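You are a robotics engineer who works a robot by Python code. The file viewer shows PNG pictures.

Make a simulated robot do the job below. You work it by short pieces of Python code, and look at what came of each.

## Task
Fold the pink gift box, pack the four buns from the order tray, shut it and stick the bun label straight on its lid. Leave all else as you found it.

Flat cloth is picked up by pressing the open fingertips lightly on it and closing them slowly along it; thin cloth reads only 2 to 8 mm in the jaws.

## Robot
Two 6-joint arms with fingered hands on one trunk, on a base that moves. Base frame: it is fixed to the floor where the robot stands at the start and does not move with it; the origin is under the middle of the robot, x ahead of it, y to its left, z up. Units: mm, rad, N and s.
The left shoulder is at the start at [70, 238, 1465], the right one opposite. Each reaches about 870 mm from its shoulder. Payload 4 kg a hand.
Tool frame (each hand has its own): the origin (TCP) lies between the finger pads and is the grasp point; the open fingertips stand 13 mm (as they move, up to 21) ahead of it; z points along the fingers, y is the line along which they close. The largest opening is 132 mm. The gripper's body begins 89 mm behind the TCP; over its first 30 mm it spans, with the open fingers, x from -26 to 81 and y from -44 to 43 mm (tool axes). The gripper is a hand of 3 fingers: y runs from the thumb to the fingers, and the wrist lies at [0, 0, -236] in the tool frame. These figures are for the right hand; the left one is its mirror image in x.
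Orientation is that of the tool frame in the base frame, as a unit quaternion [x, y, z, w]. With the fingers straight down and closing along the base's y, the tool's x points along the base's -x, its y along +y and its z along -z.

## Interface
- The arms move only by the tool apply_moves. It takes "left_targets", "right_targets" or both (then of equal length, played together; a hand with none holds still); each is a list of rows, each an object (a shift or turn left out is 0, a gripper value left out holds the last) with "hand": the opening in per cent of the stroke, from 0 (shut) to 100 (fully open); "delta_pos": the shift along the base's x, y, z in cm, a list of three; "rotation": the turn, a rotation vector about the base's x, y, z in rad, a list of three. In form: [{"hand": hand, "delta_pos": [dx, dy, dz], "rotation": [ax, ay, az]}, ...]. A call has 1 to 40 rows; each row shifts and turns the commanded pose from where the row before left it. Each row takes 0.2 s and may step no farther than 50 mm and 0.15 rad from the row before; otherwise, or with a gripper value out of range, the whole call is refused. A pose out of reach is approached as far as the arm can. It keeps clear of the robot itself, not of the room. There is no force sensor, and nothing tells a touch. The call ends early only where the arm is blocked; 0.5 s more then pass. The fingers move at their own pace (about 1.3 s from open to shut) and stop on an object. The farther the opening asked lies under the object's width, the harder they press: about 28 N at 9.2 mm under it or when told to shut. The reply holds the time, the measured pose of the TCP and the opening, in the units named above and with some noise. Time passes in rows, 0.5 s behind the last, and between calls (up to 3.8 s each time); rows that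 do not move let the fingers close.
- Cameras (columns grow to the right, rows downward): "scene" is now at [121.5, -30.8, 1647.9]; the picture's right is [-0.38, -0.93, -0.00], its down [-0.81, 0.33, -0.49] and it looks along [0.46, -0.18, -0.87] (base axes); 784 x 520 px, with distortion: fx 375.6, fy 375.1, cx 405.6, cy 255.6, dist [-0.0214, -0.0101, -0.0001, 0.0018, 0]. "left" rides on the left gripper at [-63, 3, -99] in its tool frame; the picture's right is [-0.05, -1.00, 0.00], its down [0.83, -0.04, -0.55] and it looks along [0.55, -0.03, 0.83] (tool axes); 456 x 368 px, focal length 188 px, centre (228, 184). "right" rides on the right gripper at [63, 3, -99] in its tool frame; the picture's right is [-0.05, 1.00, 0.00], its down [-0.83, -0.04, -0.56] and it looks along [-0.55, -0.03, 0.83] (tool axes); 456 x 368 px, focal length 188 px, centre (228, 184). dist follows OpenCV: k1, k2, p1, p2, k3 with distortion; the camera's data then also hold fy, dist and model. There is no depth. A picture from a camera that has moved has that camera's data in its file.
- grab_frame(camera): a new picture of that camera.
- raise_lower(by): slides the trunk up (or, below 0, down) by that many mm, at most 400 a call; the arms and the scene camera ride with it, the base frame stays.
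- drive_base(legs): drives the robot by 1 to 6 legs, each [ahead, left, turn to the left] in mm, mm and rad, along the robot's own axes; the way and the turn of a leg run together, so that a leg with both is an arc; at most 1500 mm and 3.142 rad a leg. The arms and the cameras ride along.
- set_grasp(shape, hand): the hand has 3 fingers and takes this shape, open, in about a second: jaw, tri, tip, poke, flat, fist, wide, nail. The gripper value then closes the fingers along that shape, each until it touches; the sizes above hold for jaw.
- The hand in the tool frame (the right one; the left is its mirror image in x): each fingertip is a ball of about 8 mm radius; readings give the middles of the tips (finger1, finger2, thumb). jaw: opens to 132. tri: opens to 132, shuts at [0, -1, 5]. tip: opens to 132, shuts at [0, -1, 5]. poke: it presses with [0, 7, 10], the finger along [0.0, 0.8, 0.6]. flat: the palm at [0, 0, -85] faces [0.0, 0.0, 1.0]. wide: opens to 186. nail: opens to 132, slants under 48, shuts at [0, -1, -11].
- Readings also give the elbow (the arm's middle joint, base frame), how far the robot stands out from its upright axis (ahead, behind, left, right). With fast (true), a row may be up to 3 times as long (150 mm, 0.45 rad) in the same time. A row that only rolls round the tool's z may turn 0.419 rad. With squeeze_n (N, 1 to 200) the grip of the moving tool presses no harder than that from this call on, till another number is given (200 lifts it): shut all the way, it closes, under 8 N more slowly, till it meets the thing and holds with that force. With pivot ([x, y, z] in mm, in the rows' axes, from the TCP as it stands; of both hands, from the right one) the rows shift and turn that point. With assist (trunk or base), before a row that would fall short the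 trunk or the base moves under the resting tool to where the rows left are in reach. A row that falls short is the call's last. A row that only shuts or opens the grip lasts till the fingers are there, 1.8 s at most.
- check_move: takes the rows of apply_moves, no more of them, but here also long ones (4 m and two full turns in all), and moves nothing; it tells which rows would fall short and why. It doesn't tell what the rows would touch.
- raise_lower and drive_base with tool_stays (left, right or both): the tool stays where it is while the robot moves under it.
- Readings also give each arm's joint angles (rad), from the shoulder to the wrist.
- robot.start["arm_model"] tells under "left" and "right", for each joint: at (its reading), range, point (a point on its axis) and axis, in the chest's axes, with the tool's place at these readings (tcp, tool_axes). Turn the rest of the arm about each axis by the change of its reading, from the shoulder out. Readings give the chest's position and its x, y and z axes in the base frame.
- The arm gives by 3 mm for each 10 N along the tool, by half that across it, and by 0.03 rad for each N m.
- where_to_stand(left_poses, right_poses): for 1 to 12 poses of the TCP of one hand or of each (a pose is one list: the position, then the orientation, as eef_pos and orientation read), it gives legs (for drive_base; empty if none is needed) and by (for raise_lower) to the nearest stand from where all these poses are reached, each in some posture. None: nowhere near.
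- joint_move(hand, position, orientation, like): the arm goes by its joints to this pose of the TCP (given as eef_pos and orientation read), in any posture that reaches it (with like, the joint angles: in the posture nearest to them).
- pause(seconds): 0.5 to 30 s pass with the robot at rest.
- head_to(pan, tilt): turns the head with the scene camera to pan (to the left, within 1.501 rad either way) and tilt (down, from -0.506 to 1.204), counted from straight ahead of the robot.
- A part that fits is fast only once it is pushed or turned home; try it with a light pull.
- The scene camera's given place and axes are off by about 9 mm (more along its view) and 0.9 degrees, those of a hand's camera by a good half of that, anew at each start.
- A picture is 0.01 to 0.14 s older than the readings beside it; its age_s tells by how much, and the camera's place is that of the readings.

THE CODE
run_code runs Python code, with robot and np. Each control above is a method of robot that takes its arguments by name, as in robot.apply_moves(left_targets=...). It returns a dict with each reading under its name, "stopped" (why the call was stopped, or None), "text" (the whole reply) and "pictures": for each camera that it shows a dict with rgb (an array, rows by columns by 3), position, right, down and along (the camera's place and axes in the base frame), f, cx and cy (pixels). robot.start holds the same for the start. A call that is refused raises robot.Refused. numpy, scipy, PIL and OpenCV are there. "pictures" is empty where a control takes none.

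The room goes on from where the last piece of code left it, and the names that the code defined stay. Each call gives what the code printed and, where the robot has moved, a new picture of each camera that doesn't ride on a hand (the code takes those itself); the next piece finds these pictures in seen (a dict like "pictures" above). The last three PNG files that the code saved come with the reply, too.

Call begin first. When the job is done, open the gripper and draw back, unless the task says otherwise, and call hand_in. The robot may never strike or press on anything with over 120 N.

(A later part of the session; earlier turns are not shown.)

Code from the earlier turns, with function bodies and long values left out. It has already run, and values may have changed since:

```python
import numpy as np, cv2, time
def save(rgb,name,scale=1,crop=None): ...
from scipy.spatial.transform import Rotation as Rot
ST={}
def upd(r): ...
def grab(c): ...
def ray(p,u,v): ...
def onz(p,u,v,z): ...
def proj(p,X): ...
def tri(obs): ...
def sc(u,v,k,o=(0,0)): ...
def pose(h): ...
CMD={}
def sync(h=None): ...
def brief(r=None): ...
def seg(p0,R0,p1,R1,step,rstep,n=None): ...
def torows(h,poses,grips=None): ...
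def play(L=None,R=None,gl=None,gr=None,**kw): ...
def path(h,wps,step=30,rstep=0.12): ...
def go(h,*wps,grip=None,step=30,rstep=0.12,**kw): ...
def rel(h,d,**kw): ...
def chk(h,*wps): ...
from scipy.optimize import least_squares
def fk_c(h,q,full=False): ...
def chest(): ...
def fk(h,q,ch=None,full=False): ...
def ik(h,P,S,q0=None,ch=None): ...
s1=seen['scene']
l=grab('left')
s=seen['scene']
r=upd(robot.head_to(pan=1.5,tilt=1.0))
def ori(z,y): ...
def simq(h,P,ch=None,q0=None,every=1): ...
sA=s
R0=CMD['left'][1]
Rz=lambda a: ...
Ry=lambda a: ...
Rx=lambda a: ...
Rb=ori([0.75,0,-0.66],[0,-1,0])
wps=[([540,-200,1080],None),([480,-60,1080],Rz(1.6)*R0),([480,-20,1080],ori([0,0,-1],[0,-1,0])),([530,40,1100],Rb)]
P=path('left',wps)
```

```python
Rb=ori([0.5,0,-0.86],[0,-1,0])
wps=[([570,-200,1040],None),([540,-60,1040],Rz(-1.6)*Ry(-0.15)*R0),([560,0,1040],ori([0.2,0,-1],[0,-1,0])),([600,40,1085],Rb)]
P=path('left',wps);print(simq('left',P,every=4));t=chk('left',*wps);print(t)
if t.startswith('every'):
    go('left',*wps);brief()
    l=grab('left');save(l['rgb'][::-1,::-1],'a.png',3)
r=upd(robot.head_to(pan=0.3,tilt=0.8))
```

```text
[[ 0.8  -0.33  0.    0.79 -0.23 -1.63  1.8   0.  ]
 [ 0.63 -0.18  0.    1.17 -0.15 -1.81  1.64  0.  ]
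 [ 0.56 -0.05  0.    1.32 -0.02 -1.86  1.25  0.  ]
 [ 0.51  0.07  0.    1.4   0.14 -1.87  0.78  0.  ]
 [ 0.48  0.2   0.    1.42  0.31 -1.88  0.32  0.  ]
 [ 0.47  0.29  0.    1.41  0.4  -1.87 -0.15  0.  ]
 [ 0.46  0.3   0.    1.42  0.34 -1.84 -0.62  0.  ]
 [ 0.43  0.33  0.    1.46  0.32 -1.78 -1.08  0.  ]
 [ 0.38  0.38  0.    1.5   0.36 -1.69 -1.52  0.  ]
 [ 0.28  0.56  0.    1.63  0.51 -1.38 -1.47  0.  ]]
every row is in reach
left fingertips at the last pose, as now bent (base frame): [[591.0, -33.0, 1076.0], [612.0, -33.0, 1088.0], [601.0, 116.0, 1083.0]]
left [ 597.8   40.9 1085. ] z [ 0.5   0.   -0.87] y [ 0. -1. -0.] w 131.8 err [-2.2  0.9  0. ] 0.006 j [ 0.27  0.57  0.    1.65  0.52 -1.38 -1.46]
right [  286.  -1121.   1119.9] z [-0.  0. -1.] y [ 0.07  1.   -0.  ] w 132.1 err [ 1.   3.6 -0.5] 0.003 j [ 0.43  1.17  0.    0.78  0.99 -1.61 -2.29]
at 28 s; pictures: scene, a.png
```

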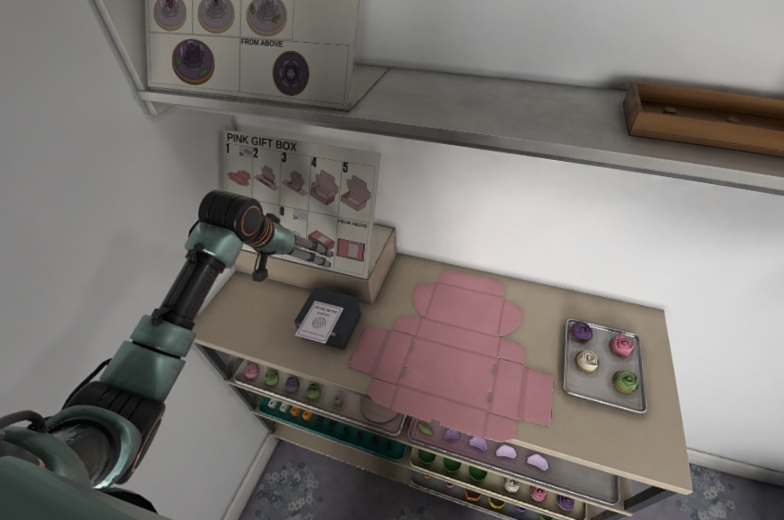

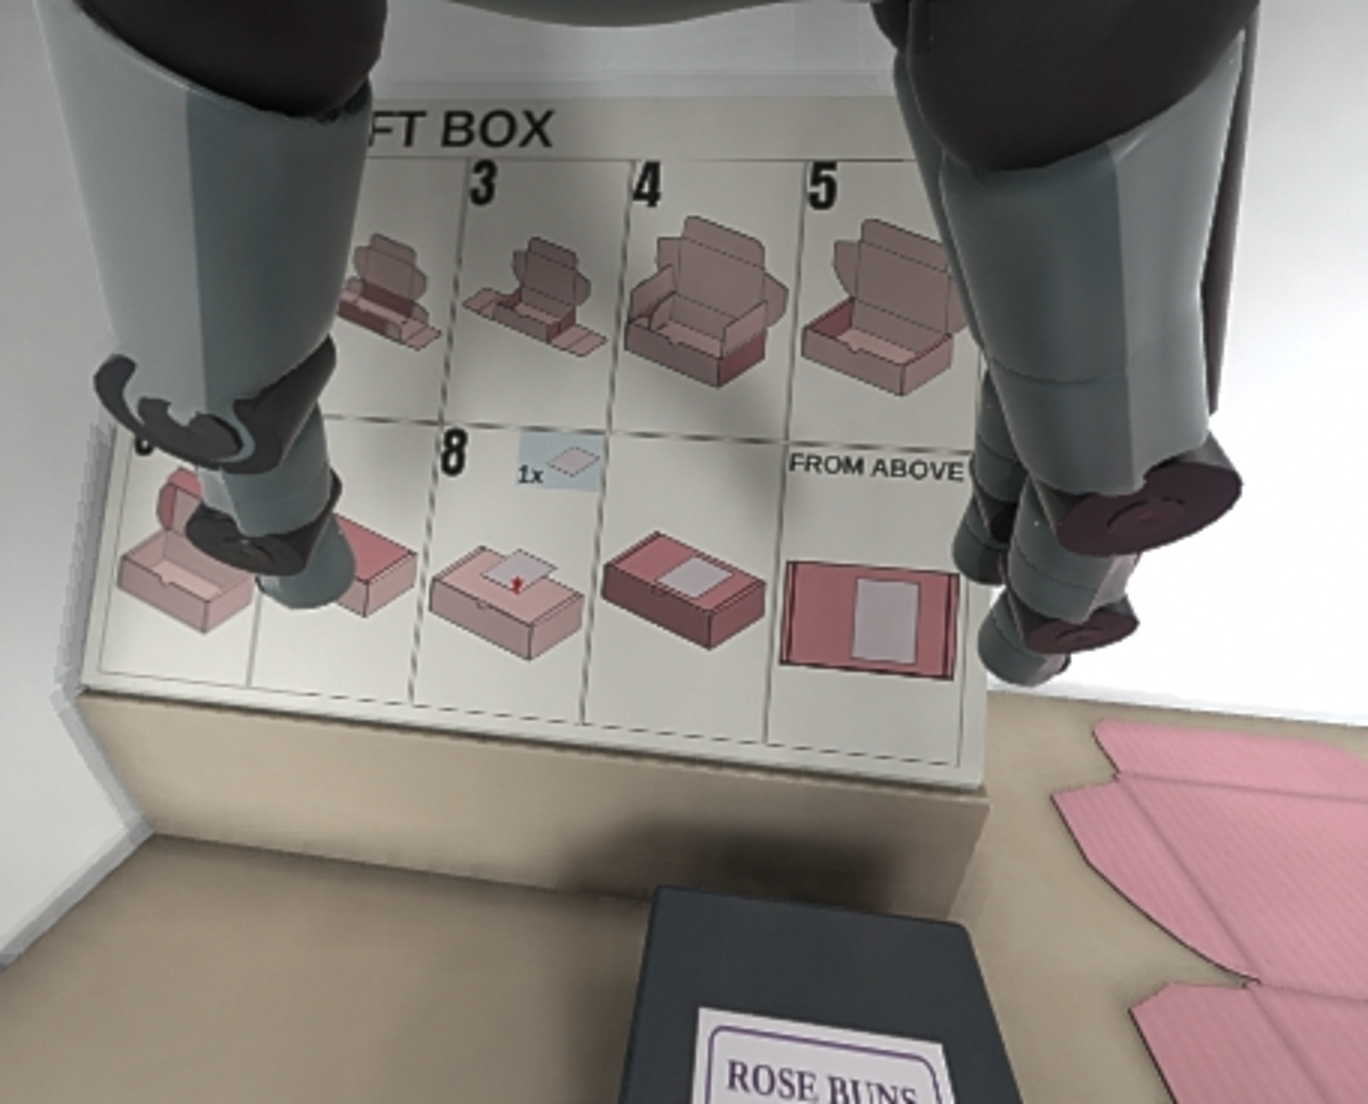

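```python
card=[l]
for i,w in enumerate([[665,-20,1050],[665,150,1085]]):
    t=chk('left',w);print(t[:150])
    if t.startswith('every'):
        go('left',w); l=grab('left');card.append(l);save(l['rgb'][::-1,::-1],f'c{i}.png',3)
brief()
```

```text
every row is in reach
left fingertips at the last pose, as now bent (base frame): [[656.0, -93.0, 1041.0], [677.0, -93.0, 1053.0], [666.0, 56.0, 1048.
every row is in reach
left fingertips at the last pose, as now bent (base frame): [[656.0, 77.0, 1075.0], [677.0, 77.0, 1087.0], [666.0, 226.0, 1082.0
left [ 664.4  151.8 1085.4] z [ 0.5   0.   -0.87] y [ 0. -1. -0.] w 131.8 err [-0.6  1.8  0.4] 0.005 j [ 0.58  0.63  0.    1.08  0.63 -1.22 -1.79]
right [  284.2 -1120.4  1122. ] z [-0.  0. -1.] y [ 0.07  1.   -0.  ] w 132.1 err [-0.8  4.2  1.6] 0.003 j [ 0.43  1.17  0.    0.78  0.99 -1.61 -2.29]
at 31 s; pictures: scene, c0.png, c1.png
```

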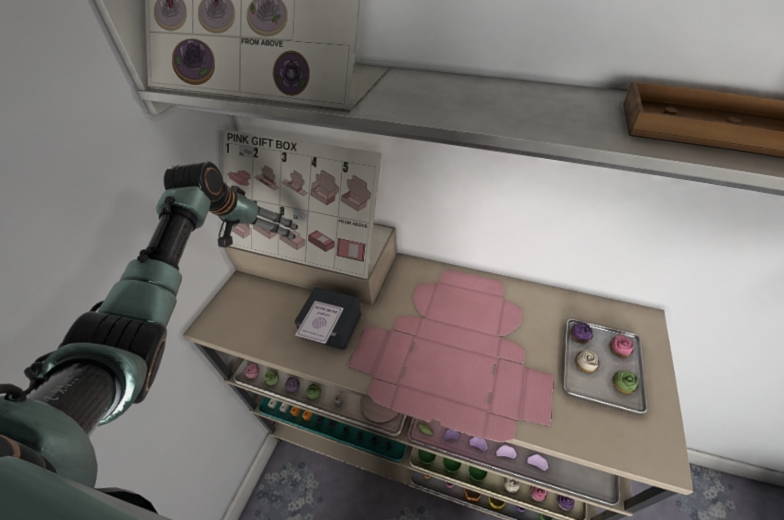

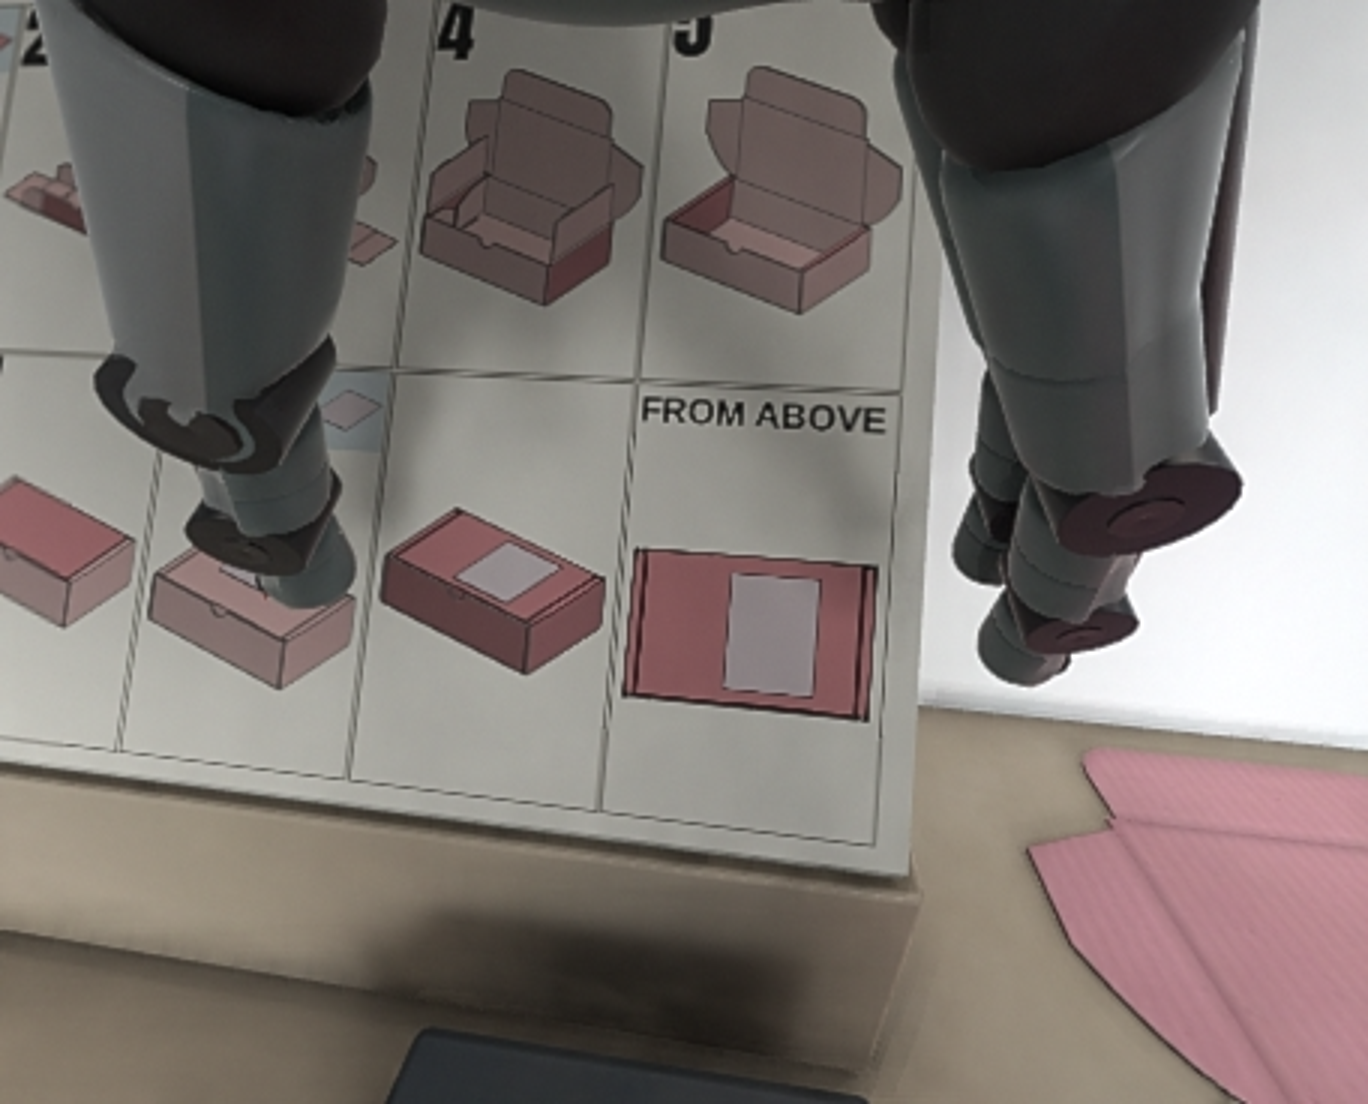

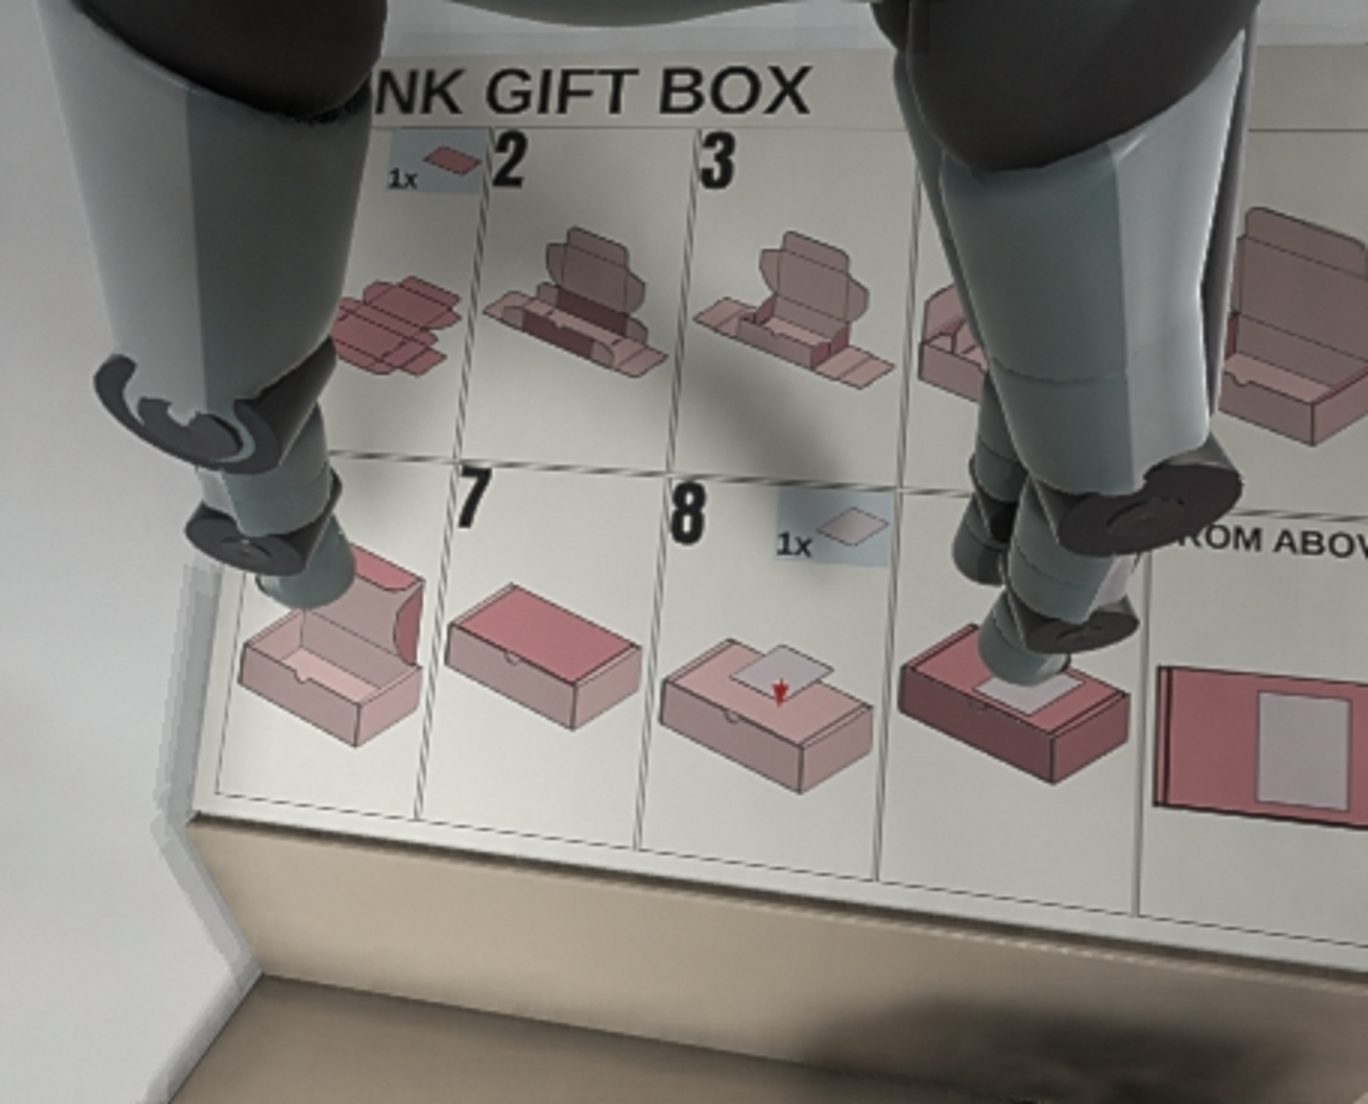

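```python
def safe(h,*wps,**kw):
    t=chk(h,*wps)
    if not t.startswith('every'):
        print('NOT REACH',h,t);return False
    return go(h,*wps,**kw)
RL=ori([0,0,-1],[0,-1,0]); RR=ori([0,0,-1],[0,1,0])
safe('left',[580,60,1060],([560,-150,1030],RL))
safe('right',[420,-850,1060],([540,-530,1030],RR))
brief()
r=upd(robot.head_to(pan=0.0,tilt=0.95))
l=grab('left');rr=grab('right');save(l['rgb'][::-1,::-1],'a.png',2);save(rr['rgb'][::-1,::-1],'b.png',2)
```

```text
left [ 559.1 -147.1 1032.3] z [-0.  0. -1.] y [ 0. -1. -0.] w 131.8 err [-0.9  2.9  2.3] 0.005 j [ 0.54 -0.01  0.    1.34 -0.01 -1.87 -1.49]
right [ 538.  -525.2 1032.1] z [ 0. -0. -1.] y [0. 1. 0.] w 132.1 err [-2.   4.8  2.1] 0.003 j [ 0.57 -0.21  0.    1.26 -0.18 -1.83 -1.58]
at 41 s; pictures: scene, a.png, b.png
```

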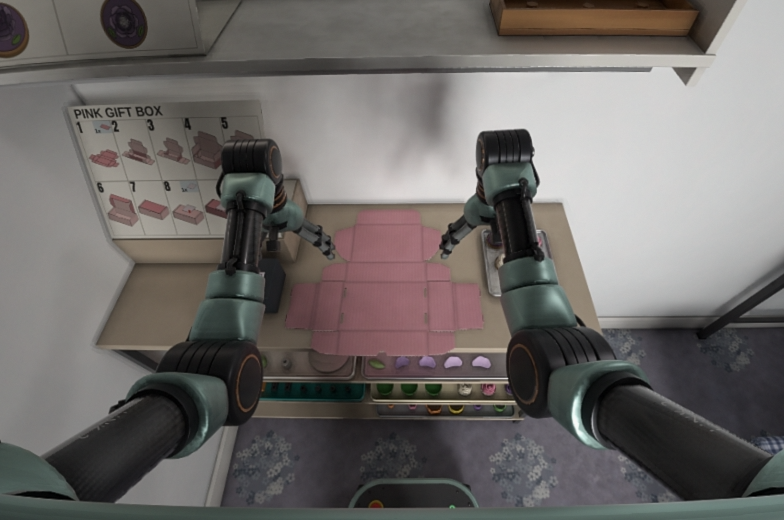

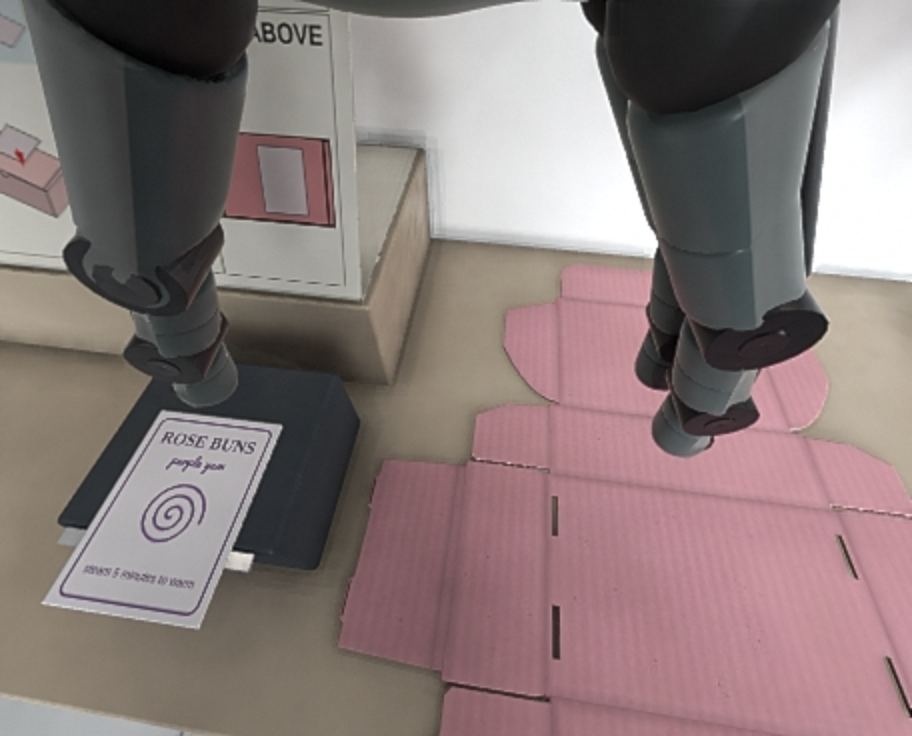

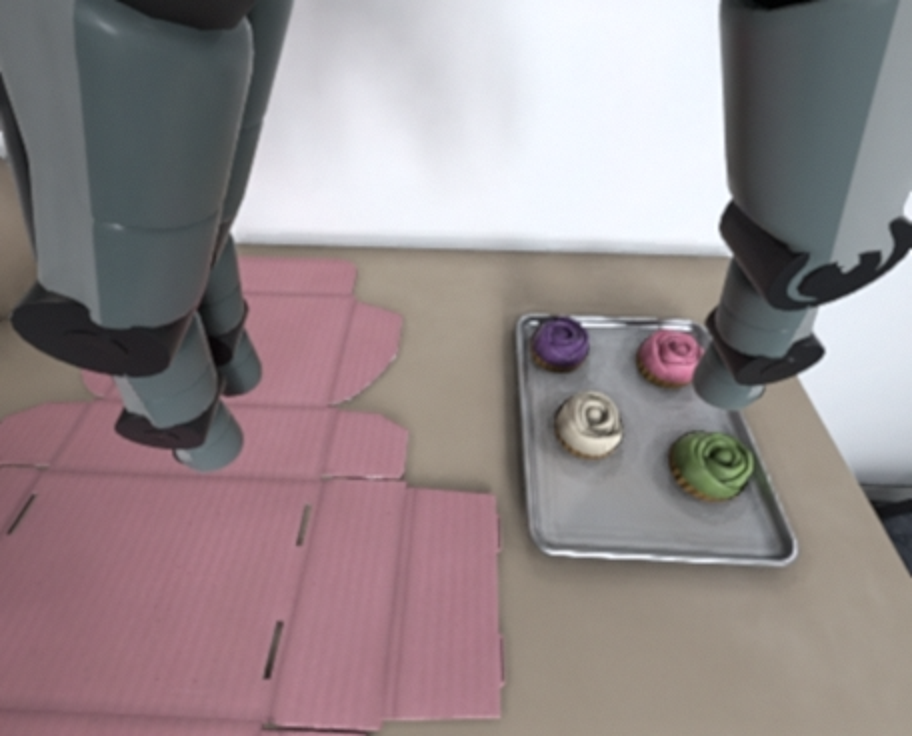

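```python
VIEWS=[]
def snap(c,store=True):
    p=dict(grab(c));p['cam']=c;p['st']=dict(ST)
    if store: VIEWS.append(p)
    return p
upd(robot.pause(seconds=1));brief();print(ST['robot x, y, heading'],ST['chest position'])
snap('left');snap('right');snap('scene')
Lp=[([540,-240,1000],ori([0,-0.45,-1],[0,-1,0])),([500,-270,960],Rz(-0.5)*ori([-0.25,-0.3,-1],[0,-1,0])),([560,-290,980],Rz(-1.3)*ori([0.3,0,-1],[0,-1,0])),([620,-270,1020],Rz(-2.4)*ori([0.1,0.2,-1],[0,-1,0]))]
for w in Lp:
    print(simq('left',path('left',[w]),every=100)[-1])
safe('right',[520,-620,1060])
for i,w in enumerate(Lp):
    if safe('left',w):
        upd(robot.pause(seconds=0.5));p=snap('left');brief()
def sheet(ps,name,k=1.5,cols=2,flip=True):
    ims=[cv2.resize(np.ascontiguousarray(p['rgb'][::-1,::-1] if flip and p['cam']!='scene' else p['rgb']),None,fx=k,fy=k,interpolation=cv2.INTER_CUBIC) for p in ps]
    while len(ims)%cols: ims.append(ims[0]*0)
    save(np.vstack([np.hstack(ims[i:i+cols]) for i in range(0,len(ims),cols)]),name)
sheet(VIEWS[3:],'a.png')
```

```text
left [ 559.2 -147.1 1032.3] z [-0.  0. -1.] y [ 0. -1. -0.] w 131.8 err [-0.8  2.9  2.3] 0.005 j [ 0.54 -0.01  0.    1.34 -0.01 -1.87 -1.49]
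right [ 538.  -525.  1031.7] z [ 0. -0. -1.] y [0. 1. 0.] w 132.1 err [-2.   5.   1.7] 0.003 j [ 0.57 -0.21  0.    1.25 -0.18 -1.83 -1.58]
[-22.0, -334.6, -0.076] [-26.0, -336.7, 1464.3]
[ 0.46 -0.01  0.    1.29  0.41 -1.7  -1.43  0.  ]
[ 0.68 -0.17  0.    0.79  0.07 -1.79 -1.83  0.  ]
[ 0.5  -0.18  0.    1.18  0.1  -1.56 -2.71  0.  ]
[  1.16  -0.33   0.     0.03  -0.39  -1.15  -3.   122.89]
left [ 539.4 -238.  1001.1] z [-0.   -0.41 -0.91] y [ 0.   -0.91  0.41] w 131.8 err [-0.6  2.   1.1] 0.005 j [ 0.45 -0.    0.    1.31  0.42 -1.72 -1.42]
right [ 519.9 -614.3 1061.9] z [ 0. -0. -1.] y [0. 1. 0.] w 132.1 err [-0.1  5.7  1.9] 0.003 j [ 0.55 -0.    0.    1.42 -0.   -1.96 -1.64]
left [ 499.6 -268.   958.9] z [-0.34 -0.13 -0.93] y [-0.4  -0.88  0.27] w 131.8 err [-0.4  2.  -1.1] 0.008 j [ 0.66 -0.17  0.    0.83  0.07 -1.82 -1.83]
right [ 520.4 -614.9 1062.4] z [ 0. -0. -1.] y [0. 1. 0.] w 132.1 err [0.4 5.1 2.4] 0.003 j [ 0.55 -0.    0.    1.42 -0.   -1.96 -1.64]
left [ 559.8 -287.7  979.8] z [ 0.08 -0.27 -0.96] y [-0.96 -0.27 -0.  ] w 131.8 err [-0.2  2.3 -0.2] 0.003 j [ 0.48 -0.18  0.    1.21  0.11 -1.57 -2.72]
right [ 520.4 -614.8 1062.4] z [ 0. -0. -1.] y [0. 1. 0.] w 132.1 err [0.4 5.2 2.4] 0.003 j [ 0.55 -0.    0.    1.42 -0.   -1.96 -1.64]
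NOT REACH left left hand would fall short: row 1 (row 1: joint 6 at its end (1 is at the shoulder); short by 53.0 mm and 0.785 rad; another posture of the arm reaches the last pose; with assist the robot looks for a place from which the rows are in reach)
left fingertips at the last pose, as now bent (base frame): [[578.0, -209.0, 1000.0], [560.0, -225.0, 1002.0], [670.0, -322.0, 1031.0]]
at 52 s; pictures: scene, a.png
```

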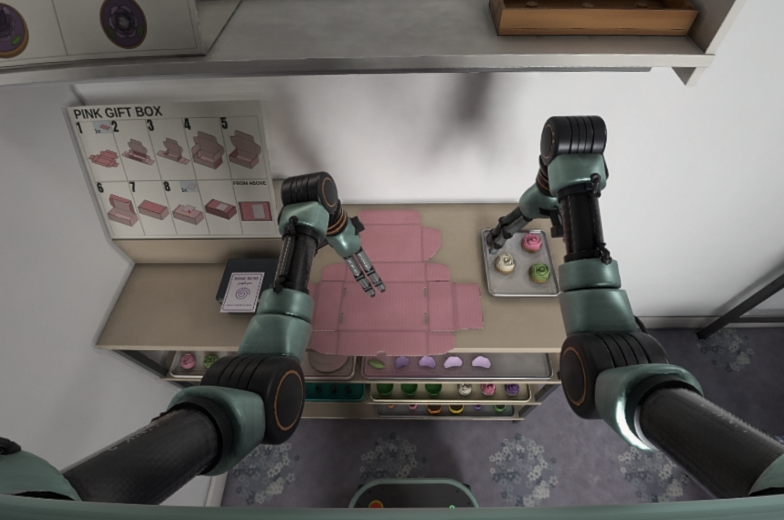

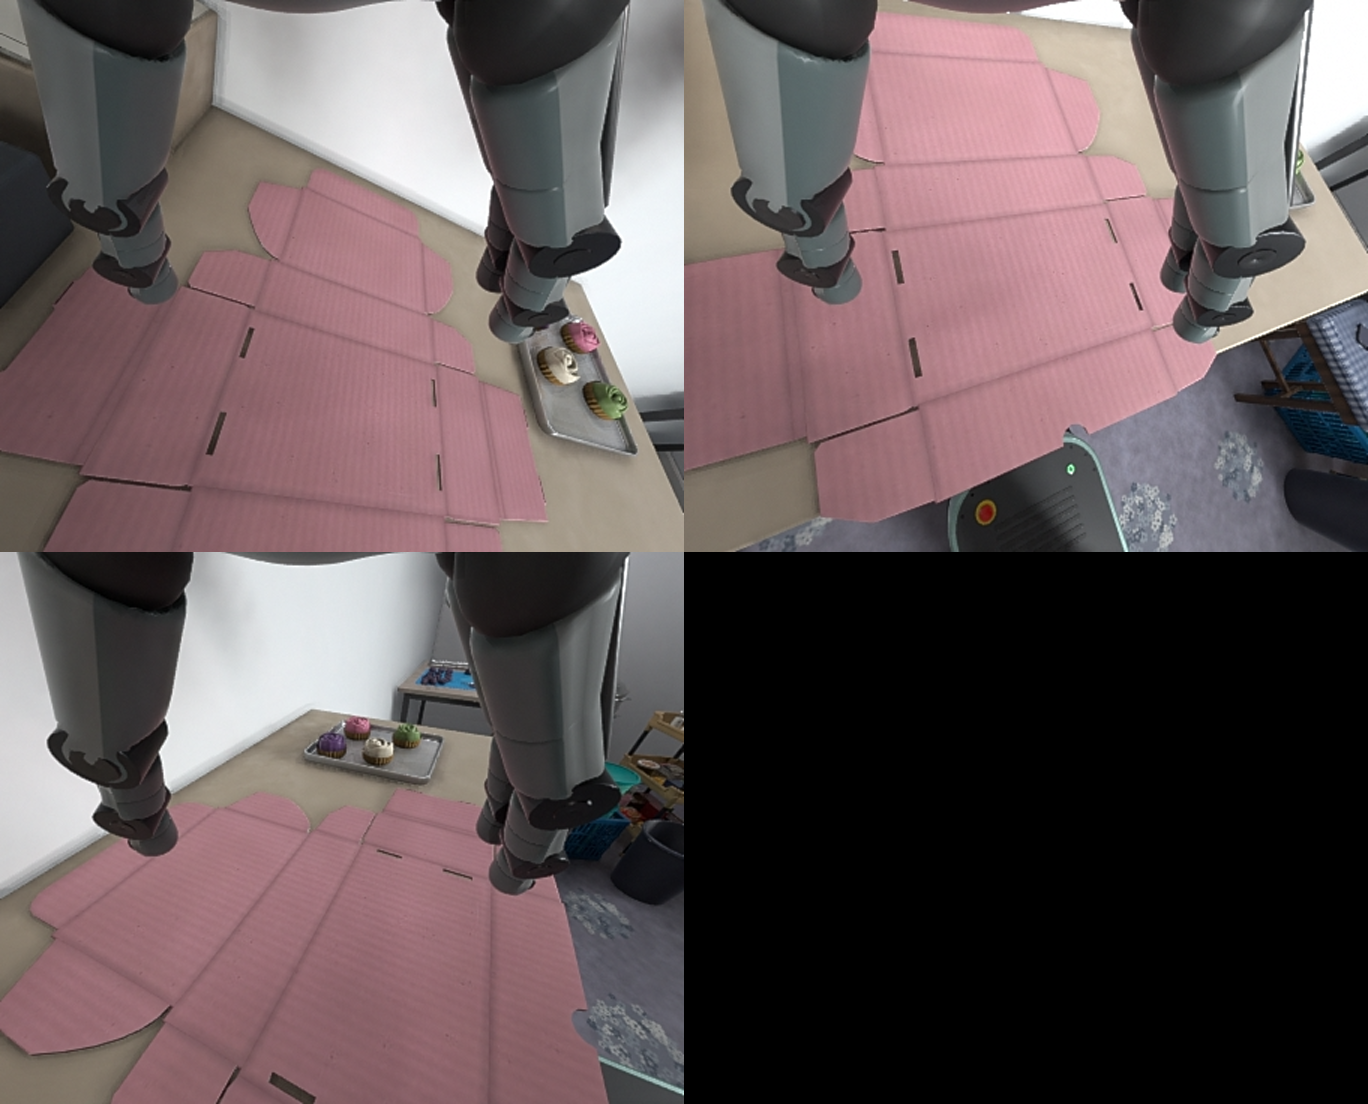

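```python
sync()
for w in [([520,-260,990],Rz(0.9)*ori([-0.1,-0.3,-1],[0,-1,0]))]:
    if safe('left',([540,-250,1000],RL),w):
        upd(robot.pause(seconds=0.5));p=snap('left')
safe('left',([520,-80,1060],RL))
Rp=[([530,-440,1000],ori([0,0.45,-1],[0,1,0])),([490,-420,960],Rz(0.4)*ori([-0.25,0.35,-1],[0,1,0])),([545,-410,980],Rz(1.2)*ori([0.35,0,-1],[0,1,0])),([500,-430,990],Rz(-0.9)*ori([-0.2,0.35,-1],[0,1,0]))]
for i,w in enumerate(Rp):
    if safe('right',w):
        upd(robot.pause(seconds=0.5));p=snap('right')
brief()
sheet(VIEWS[6:],'a.png')
```

```text
NOT REACH right right hand would fall short: row 1 (row 1: the arm would meet the robot's body; short by 46.0 mm and 0.785 rad; no clear posture reaches the last pose from here; it does with the base 0.0 mm ahead and 100.0 to the left; it does with the tool turned by [0.227, 0.105, 0.07] rad about the base axes; with assist the robot looks for a place from which the rows are in reach)
right fingertips at the last pose, as now bent (base frame): [[471.0, -393.0, 971.0], [480.0, -372.0, 978.0], [614.0, -436.0, 976.0]]
NOT REACH right right hand would fall short: row 1 (row 1: the arm would meet the robot's body; short by 14.0 mm and 0.559 rad; no clear posture reaches the last pose from here; it does with the base 71.0 mm ahead and 71.0 to the left; it does with the tool turned by [0.035, 0.244, 0.087] rad about the base axes; with assist the robot looks for a place from which the rows are in reach)
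right fingertips at the last pose, as now bent (base frame): [[550.0, -379.0, 1011.0], [565.0, -398.0, 1006.0], [441.0, -469.0, 962.0]]
left [ 520.   -79.  1060.4] z [ 0.  0. -1.] y [ 0. -1.  0.] w 131.8 err [0.  1.  0.4] 0.002 j [ 0.43  0.17  0.    1.59  0.17 -2.01 -1.49]
right [ 489.  -419.8  959.6] z [-0.34  0.21 -0.92] y [-0.3   0.9   0.31] w 132.1 err [-1.   0.2 -0.4] 0.004 j [ 0.76 -0.25  0.    0.63  0.07 -1.72 -1.8 ]
at 65 s; pictures: scene, a.png
```

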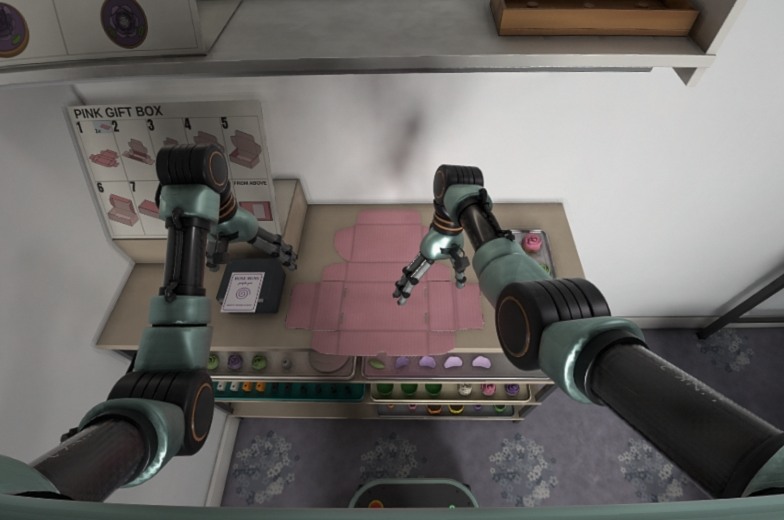

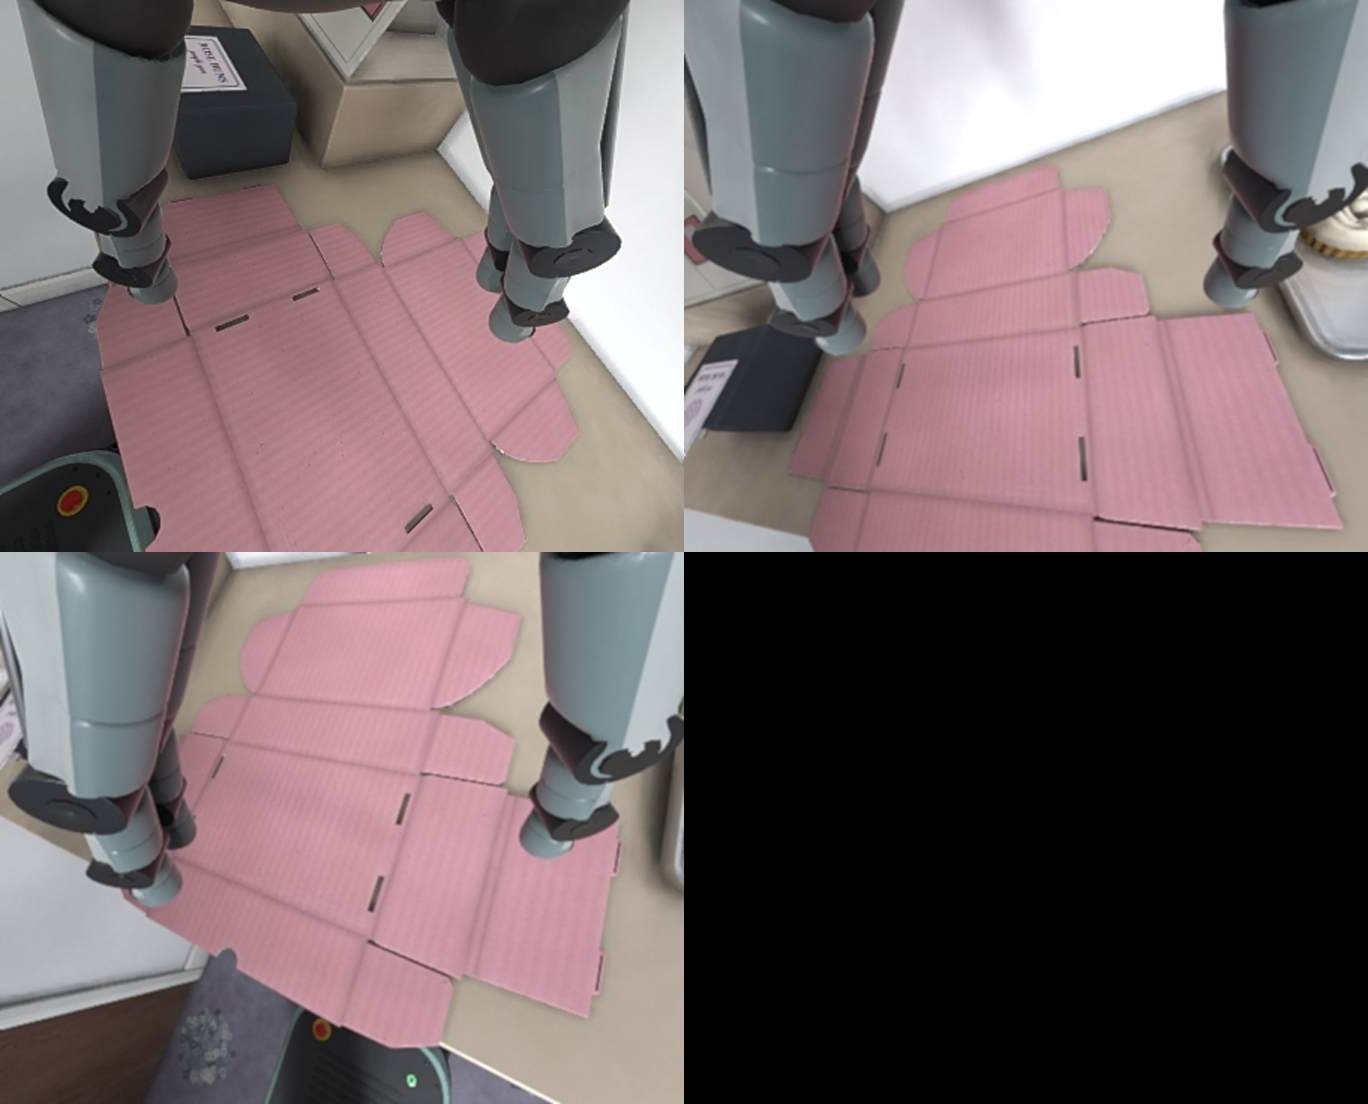

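```python
Rp=[([540,-450,985],Rz(1.2)*ori([0.35,0,-1],[0,1,0])),([520,-480,1000],RR),([500,-450,990],Rz(-0.9)*ori([-0.35,0.3,-1],[0,1,0]))]
for i,w in enumerate(Rp):
    if safe('right',w):
        upd(robot.pause(seconds=0.5));p=snap('right')
safe('right',([520,-640,1060],RR))
upd(robot.pause(seconds=0.5));snap('scene')
TH=-0.073
def ortho(p,c,half,res,z,th=None):
    th=TH if th is None else th
    hx,hy=half if hasattr(half,'__len__') else (half,half)
    a=np.arange(hx,-hx-1e-6,-res);b=np.arange(hy,-hy-1e-6,-res)
    A,B=np.meshgrid(a,b,indexing='ij')
    X=np.stack([c[0]+A*np.cos(th)-B*np.sin(th),c[1]+A*np.sin(th)+B*np.cos(th),A*0+z],-1).reshape(-1,3)
    uv=proj(p,X).astype(np.float32);dep=(X-p['position'])@p['along'];uv[dep<20]=-100
    return cv2.remap(np.ascontiguousarray(p['rgb']),uv[:,0].reshape(A.shape),uv[:,1].reshape(A.shape),cv2.INTER_CUBIC)
ims=[ortho(p,(620,-320),240,1.2,860) for p in VIEWS]
print(len(ims),[p['cam'] for p in VIEWS])
while len(ims)%4: ims.append(ims[0]*0)
save(np.vstack([np.hstack(ims[i:i+4]) for i in range(0,len(ims),4)]),'a.png')
```

```text
NOT REACH right right hand would fall short: row 1 (row 1: the arm would meet the robot's body; short by 43.0 mm and 0.698 rad; another posture of the arm reaches the last pose; with assist the robot looks for a place from which the rows are in reach)
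right fingertips at the last pose, as now bent (base frame): [[466.0, -433.0, 976.0], [475.0, -412.0, 983.0], [609.0, -476.0, 981.0]]
NOT REACH right right hand would fall short: row 1 (row 1: the arm would meet the robot's body; short by 52.0 mm and 0.349 rad; no clear posture reaches the last pose from here; it does with the base 0.0 mm ahead and 100.0 to the left; it does with the tool turned by [0.192, 0.192, 0.0] rad about the base axes; with assist the robot looks for a place from which the rows are in reach)
right fingertips at the last pose, as now bent (base frame): [[507.0, -406.0, 994.0], [531.0, -406.0, 994.0], [519.0, -555.0, 995.0]]
11 ['left', 'right', 'scene', 'left', 'left', 'left', 'left', 'right', 'right', 'right', 'scene']
at 71 s; pictures: scene, a.png
```

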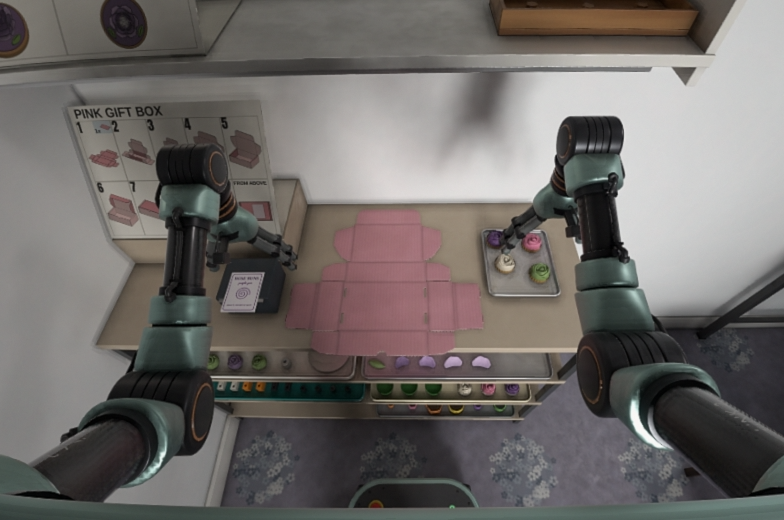

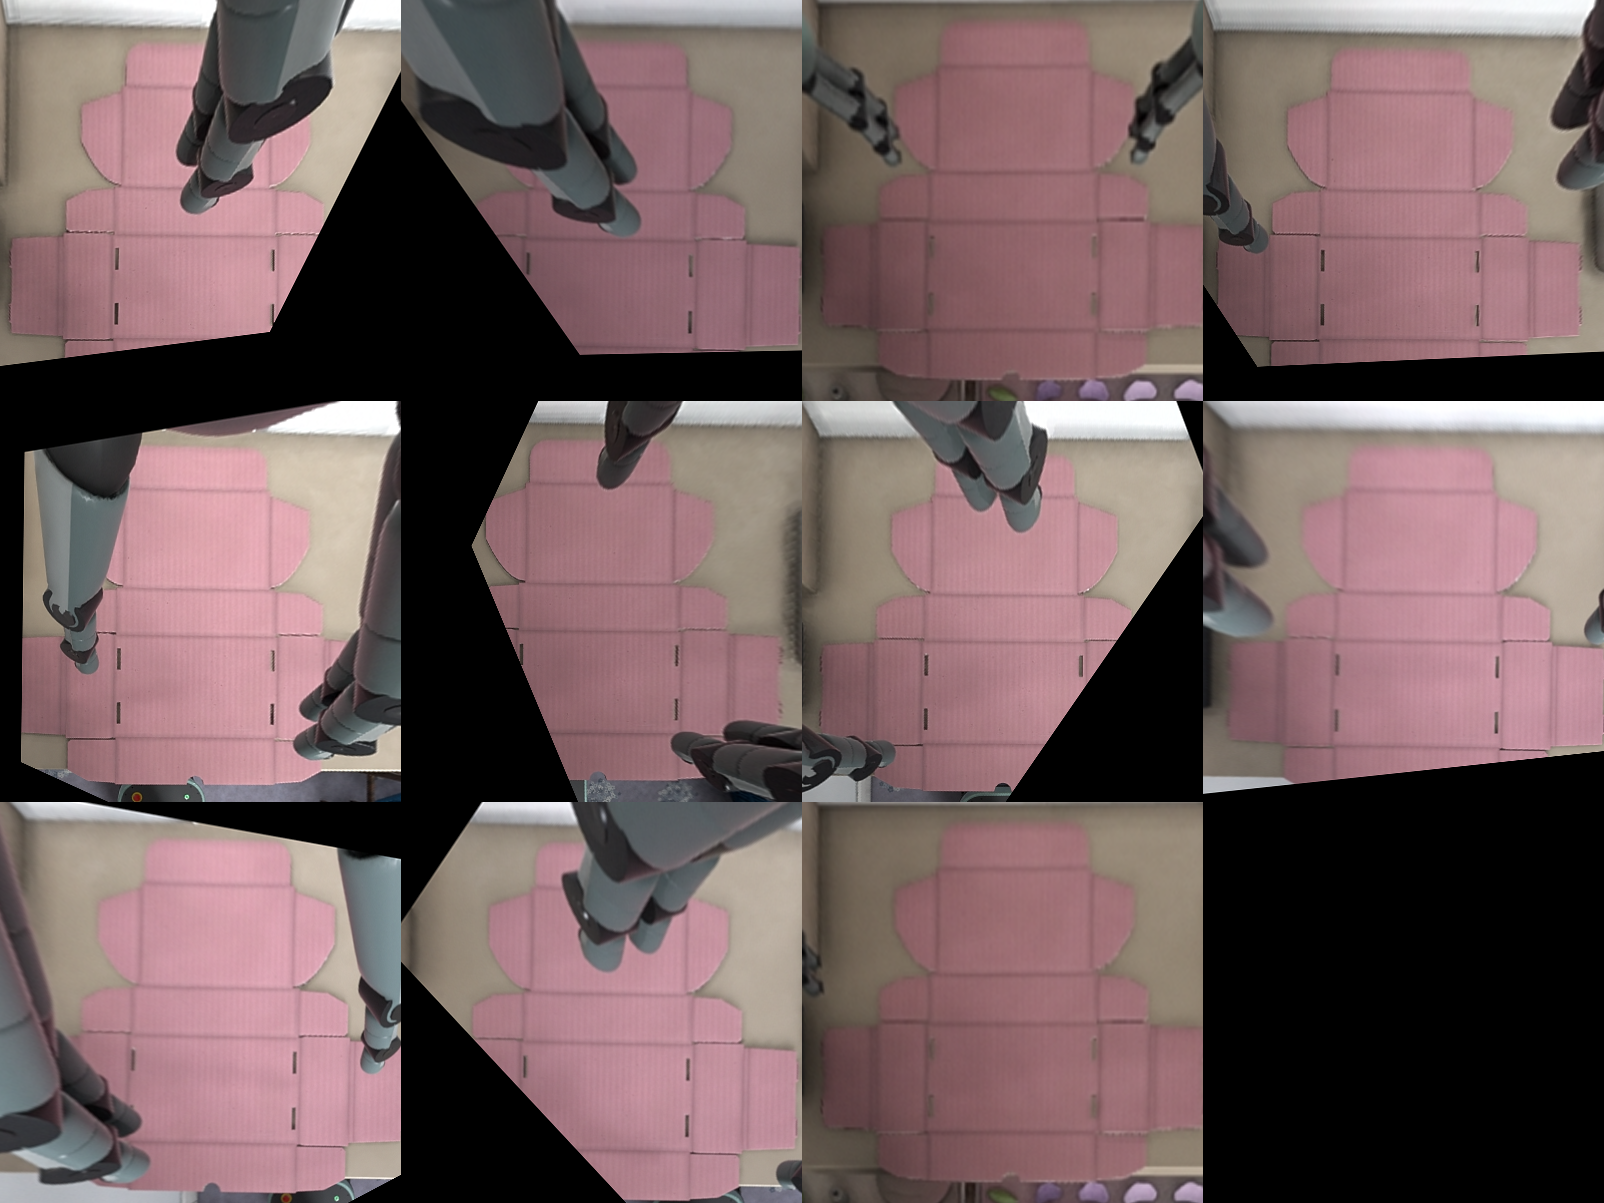

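```python
CAL={c:np.zeros(6) for c in('left','right','scene')}
def cal(p,x=None):
    q=dict(p);raw=p.get('raw') or {k:np.array(p[k],float) for k in('position','right','down','along')}
    q['raw']=raw
    x=CAL[p['cam']] if x is None else x
    M=Rot.from_matrix(np.array([raw['right'],raw['down'],raw['along']]).T)
    q['position']=raw['position']+M.apply(x[:3]);N=(M*Rot.from_rotvec(x[3:6])).as_matrix()
    q['right'],q['down'],q['along']=N[:,0],N[:,1],N[:,2]
    return q
def feat(im):
    im=im.astype(np.float32)+4;g=im.mean(2)
    pk=np.clip(((im[...,0]-im[...,1])/g-0.13)/0.17,0,1)
    lg=np.log(g);hp=np.clip((lg-cv2.GaussianBlur(lg,(0,0),6))*3,-.7,0.1)*cv2.erode(pk,np.ones((1,1)))
    return cv2.GaussianBlur(pk+hp,(0,0),1.5)
def t2w(a,b,c=(620,-320),th=None):
    th=TH if th is None else th
    return np.array([c[0]+a*np.cos(th)-b*np.sin(th),c[1]+a*np.sin(th)+b*np.cos(th)])
fp=[(1322,260),(1322,315),(1478,261),(1478,316),(1325,188),(1477,190),(1288,106),(1513,110),(1330,92),(1474,93),(1272,235),(1527,238),(1275,203),(1525,206),(1218,335),(1580,338),(1580,243),(1318,340),(1482,341),(1338,55),(1466,56)]
ref=3;Z0=860
PT=[np.r_[t2w(240-1.2*v,240-1.2*(u-1203)),Z0] for u,v in fp]
REFUV=[proj(VIEWS[ref],X)[0] for X in PT]
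def match(search,Z0):
    obs=[];res=0.5
    R_=cal(VIEWS[ref])
    for j,uv in enumerate(REFUV):
        X=onz(R_,*uv,Z0);T=feat(ortho(R_,X,24,res,Z0))[16:-16,16:-16]
        obs.append((ref,j,uv))
        for i,p in enumerate(VIEWS):
            if i==ref: continue
            q=cal(p);o=ortho(q,X,24+search,res,Z0);F=feat(o)[16:-16,16:-16]
            m=cv2.matchTemplate(F,T,cv2.TM_CCOEFF_NORMED);_,mx,_,(u,v)=cv2.minMaxLoc(m)
            if mx<(0.8 if j>3 else 0.7) or min(u,v)==0 or max(u,v)==m.shape[0]-1: continue
            if (o[v+16:v+16+T.shape[0],u+16:u+16+T.shape[0]].max(2)==0).any(): continue
            Y=np.r_[t2w(search-v*res,search-u*res,X),Z0]
            obs.append((i,j,proj(q,Y)[0]))
    return obs
def bundle(obs,Z0,zfix=None):
    P0=np.array([onz(cal(VIEWS[ref]),*uv,Z0)[:2] for uv in REFUV])
    x0=np.r_[CAL['left'],CAL['right'],CAL['scene'],Z0,P0.ravel()];ci={'left':0,'right':6,'scene':12}
    by={}
    for i,j,uv in obs: by.setdefault(i,[]).append((j,uv))
    def f(x):
        P=np.c_[x[19:].reshape(-1,2),np.full(len(P0),x[18])];r=[]
        for i,l in by.items():
            k=ci[VIEWS[i]['cam']];q=cal(VIEWS[i],x[k:k+6])
            r.append((proj(q,P[[j for j,_ in l]])-np.array([uv for _,uv in l])).ravel())
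        for k,s in((0,.6),(6,.6),(12,1)): r.append(x[k:k+6]/(s*np.r_[6,6,8,.012,.012,.012]))
        if zfix: r.append([(x[18]-zfix)*5])
        return np.concatenate(r)
    s=least_squares(f,x0,loss='soft_l1',f_scale=1.0,x_scale='jac')
    for c,k in ci.items(): CAL[c]=s.x[k:k+6];print(c,s.x[k:k+3],s.x[k+3:k+6]*57.3)
    r=f(s.x);k=0
    print([ (i,len(l)) for i,l in by.items()])
    print('z',s.x[18],'med res',np.median(abs(r[:-18])),'90%',np.percentile(abs(r[:-18]),90))
    return s.x[18]
for se in(22,10,5):
    obs=match(se,Z0);Z0=bundle(obs,Z0)
ims=[ortho(cal(p),(620,-325),240,1.2,Z0) for p in VIEWS]
ims.append(np.median(np.array(ims),0).astype(np.uint8))
save(np.vstack([np.hstack(ims[i:i+4]) for i in range(0,len(ims),4)]),'a.png')
```

```text
left [-5.07  0.78  0.61] [-0.01 -0.32  0.05]
right [ 8.71 -0.81 11.12] [-0.44 -0.14  0.12]
scene [-2.67  4.95 10.83] [-0.69 -0.22  1.07]
[(3, 21), (0, 12), (2, 9), (4, 16), (6, 14), (7, 8), (8, 9), (9, 16), (10, 8), (1, 5), (5, 13)]
z 853.6848115558204 med res 0.5128828180615699 90% 7.034713324062237
left [-3.13 -0.06  1.26] [-0.1  -0.76  0.29]
right [ 7.65  1.15 11.82] [-0.19 -0.08 -0.15]
scene [-0.18  5.16 12.  ] [-0.74 -0.42  0.87]
[(3, 21), (0, 9), (2, 18), (4, 14), (6, 11), (7, 17), (8, 16), (9, 15), (10, 18), (1, 9), (5, 13)]
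z 851.8082395712036 med res 0.16154743874007238 90% 0.5491236855124982
left [-3.45 -0.17  1.2 ] [-0.1  -0.7   0.31]
right [ 7.59  1.07 11.97] [-0.2  -0.1  -0.13]
scene [-0.19  6.7  12.23] [-0.65 -0.43  0.87]
[(3, 21), (0, 9), (2, 18), (4, 13), (6, 11), (7, 17), (8, 16), (9, 15), (10, 18), (1, 9), (5, 12)]
z 851.5459409228263 med res 0.1738597197877425 90% 0.5442809470507428
at 71 s; pictures: a.png
```

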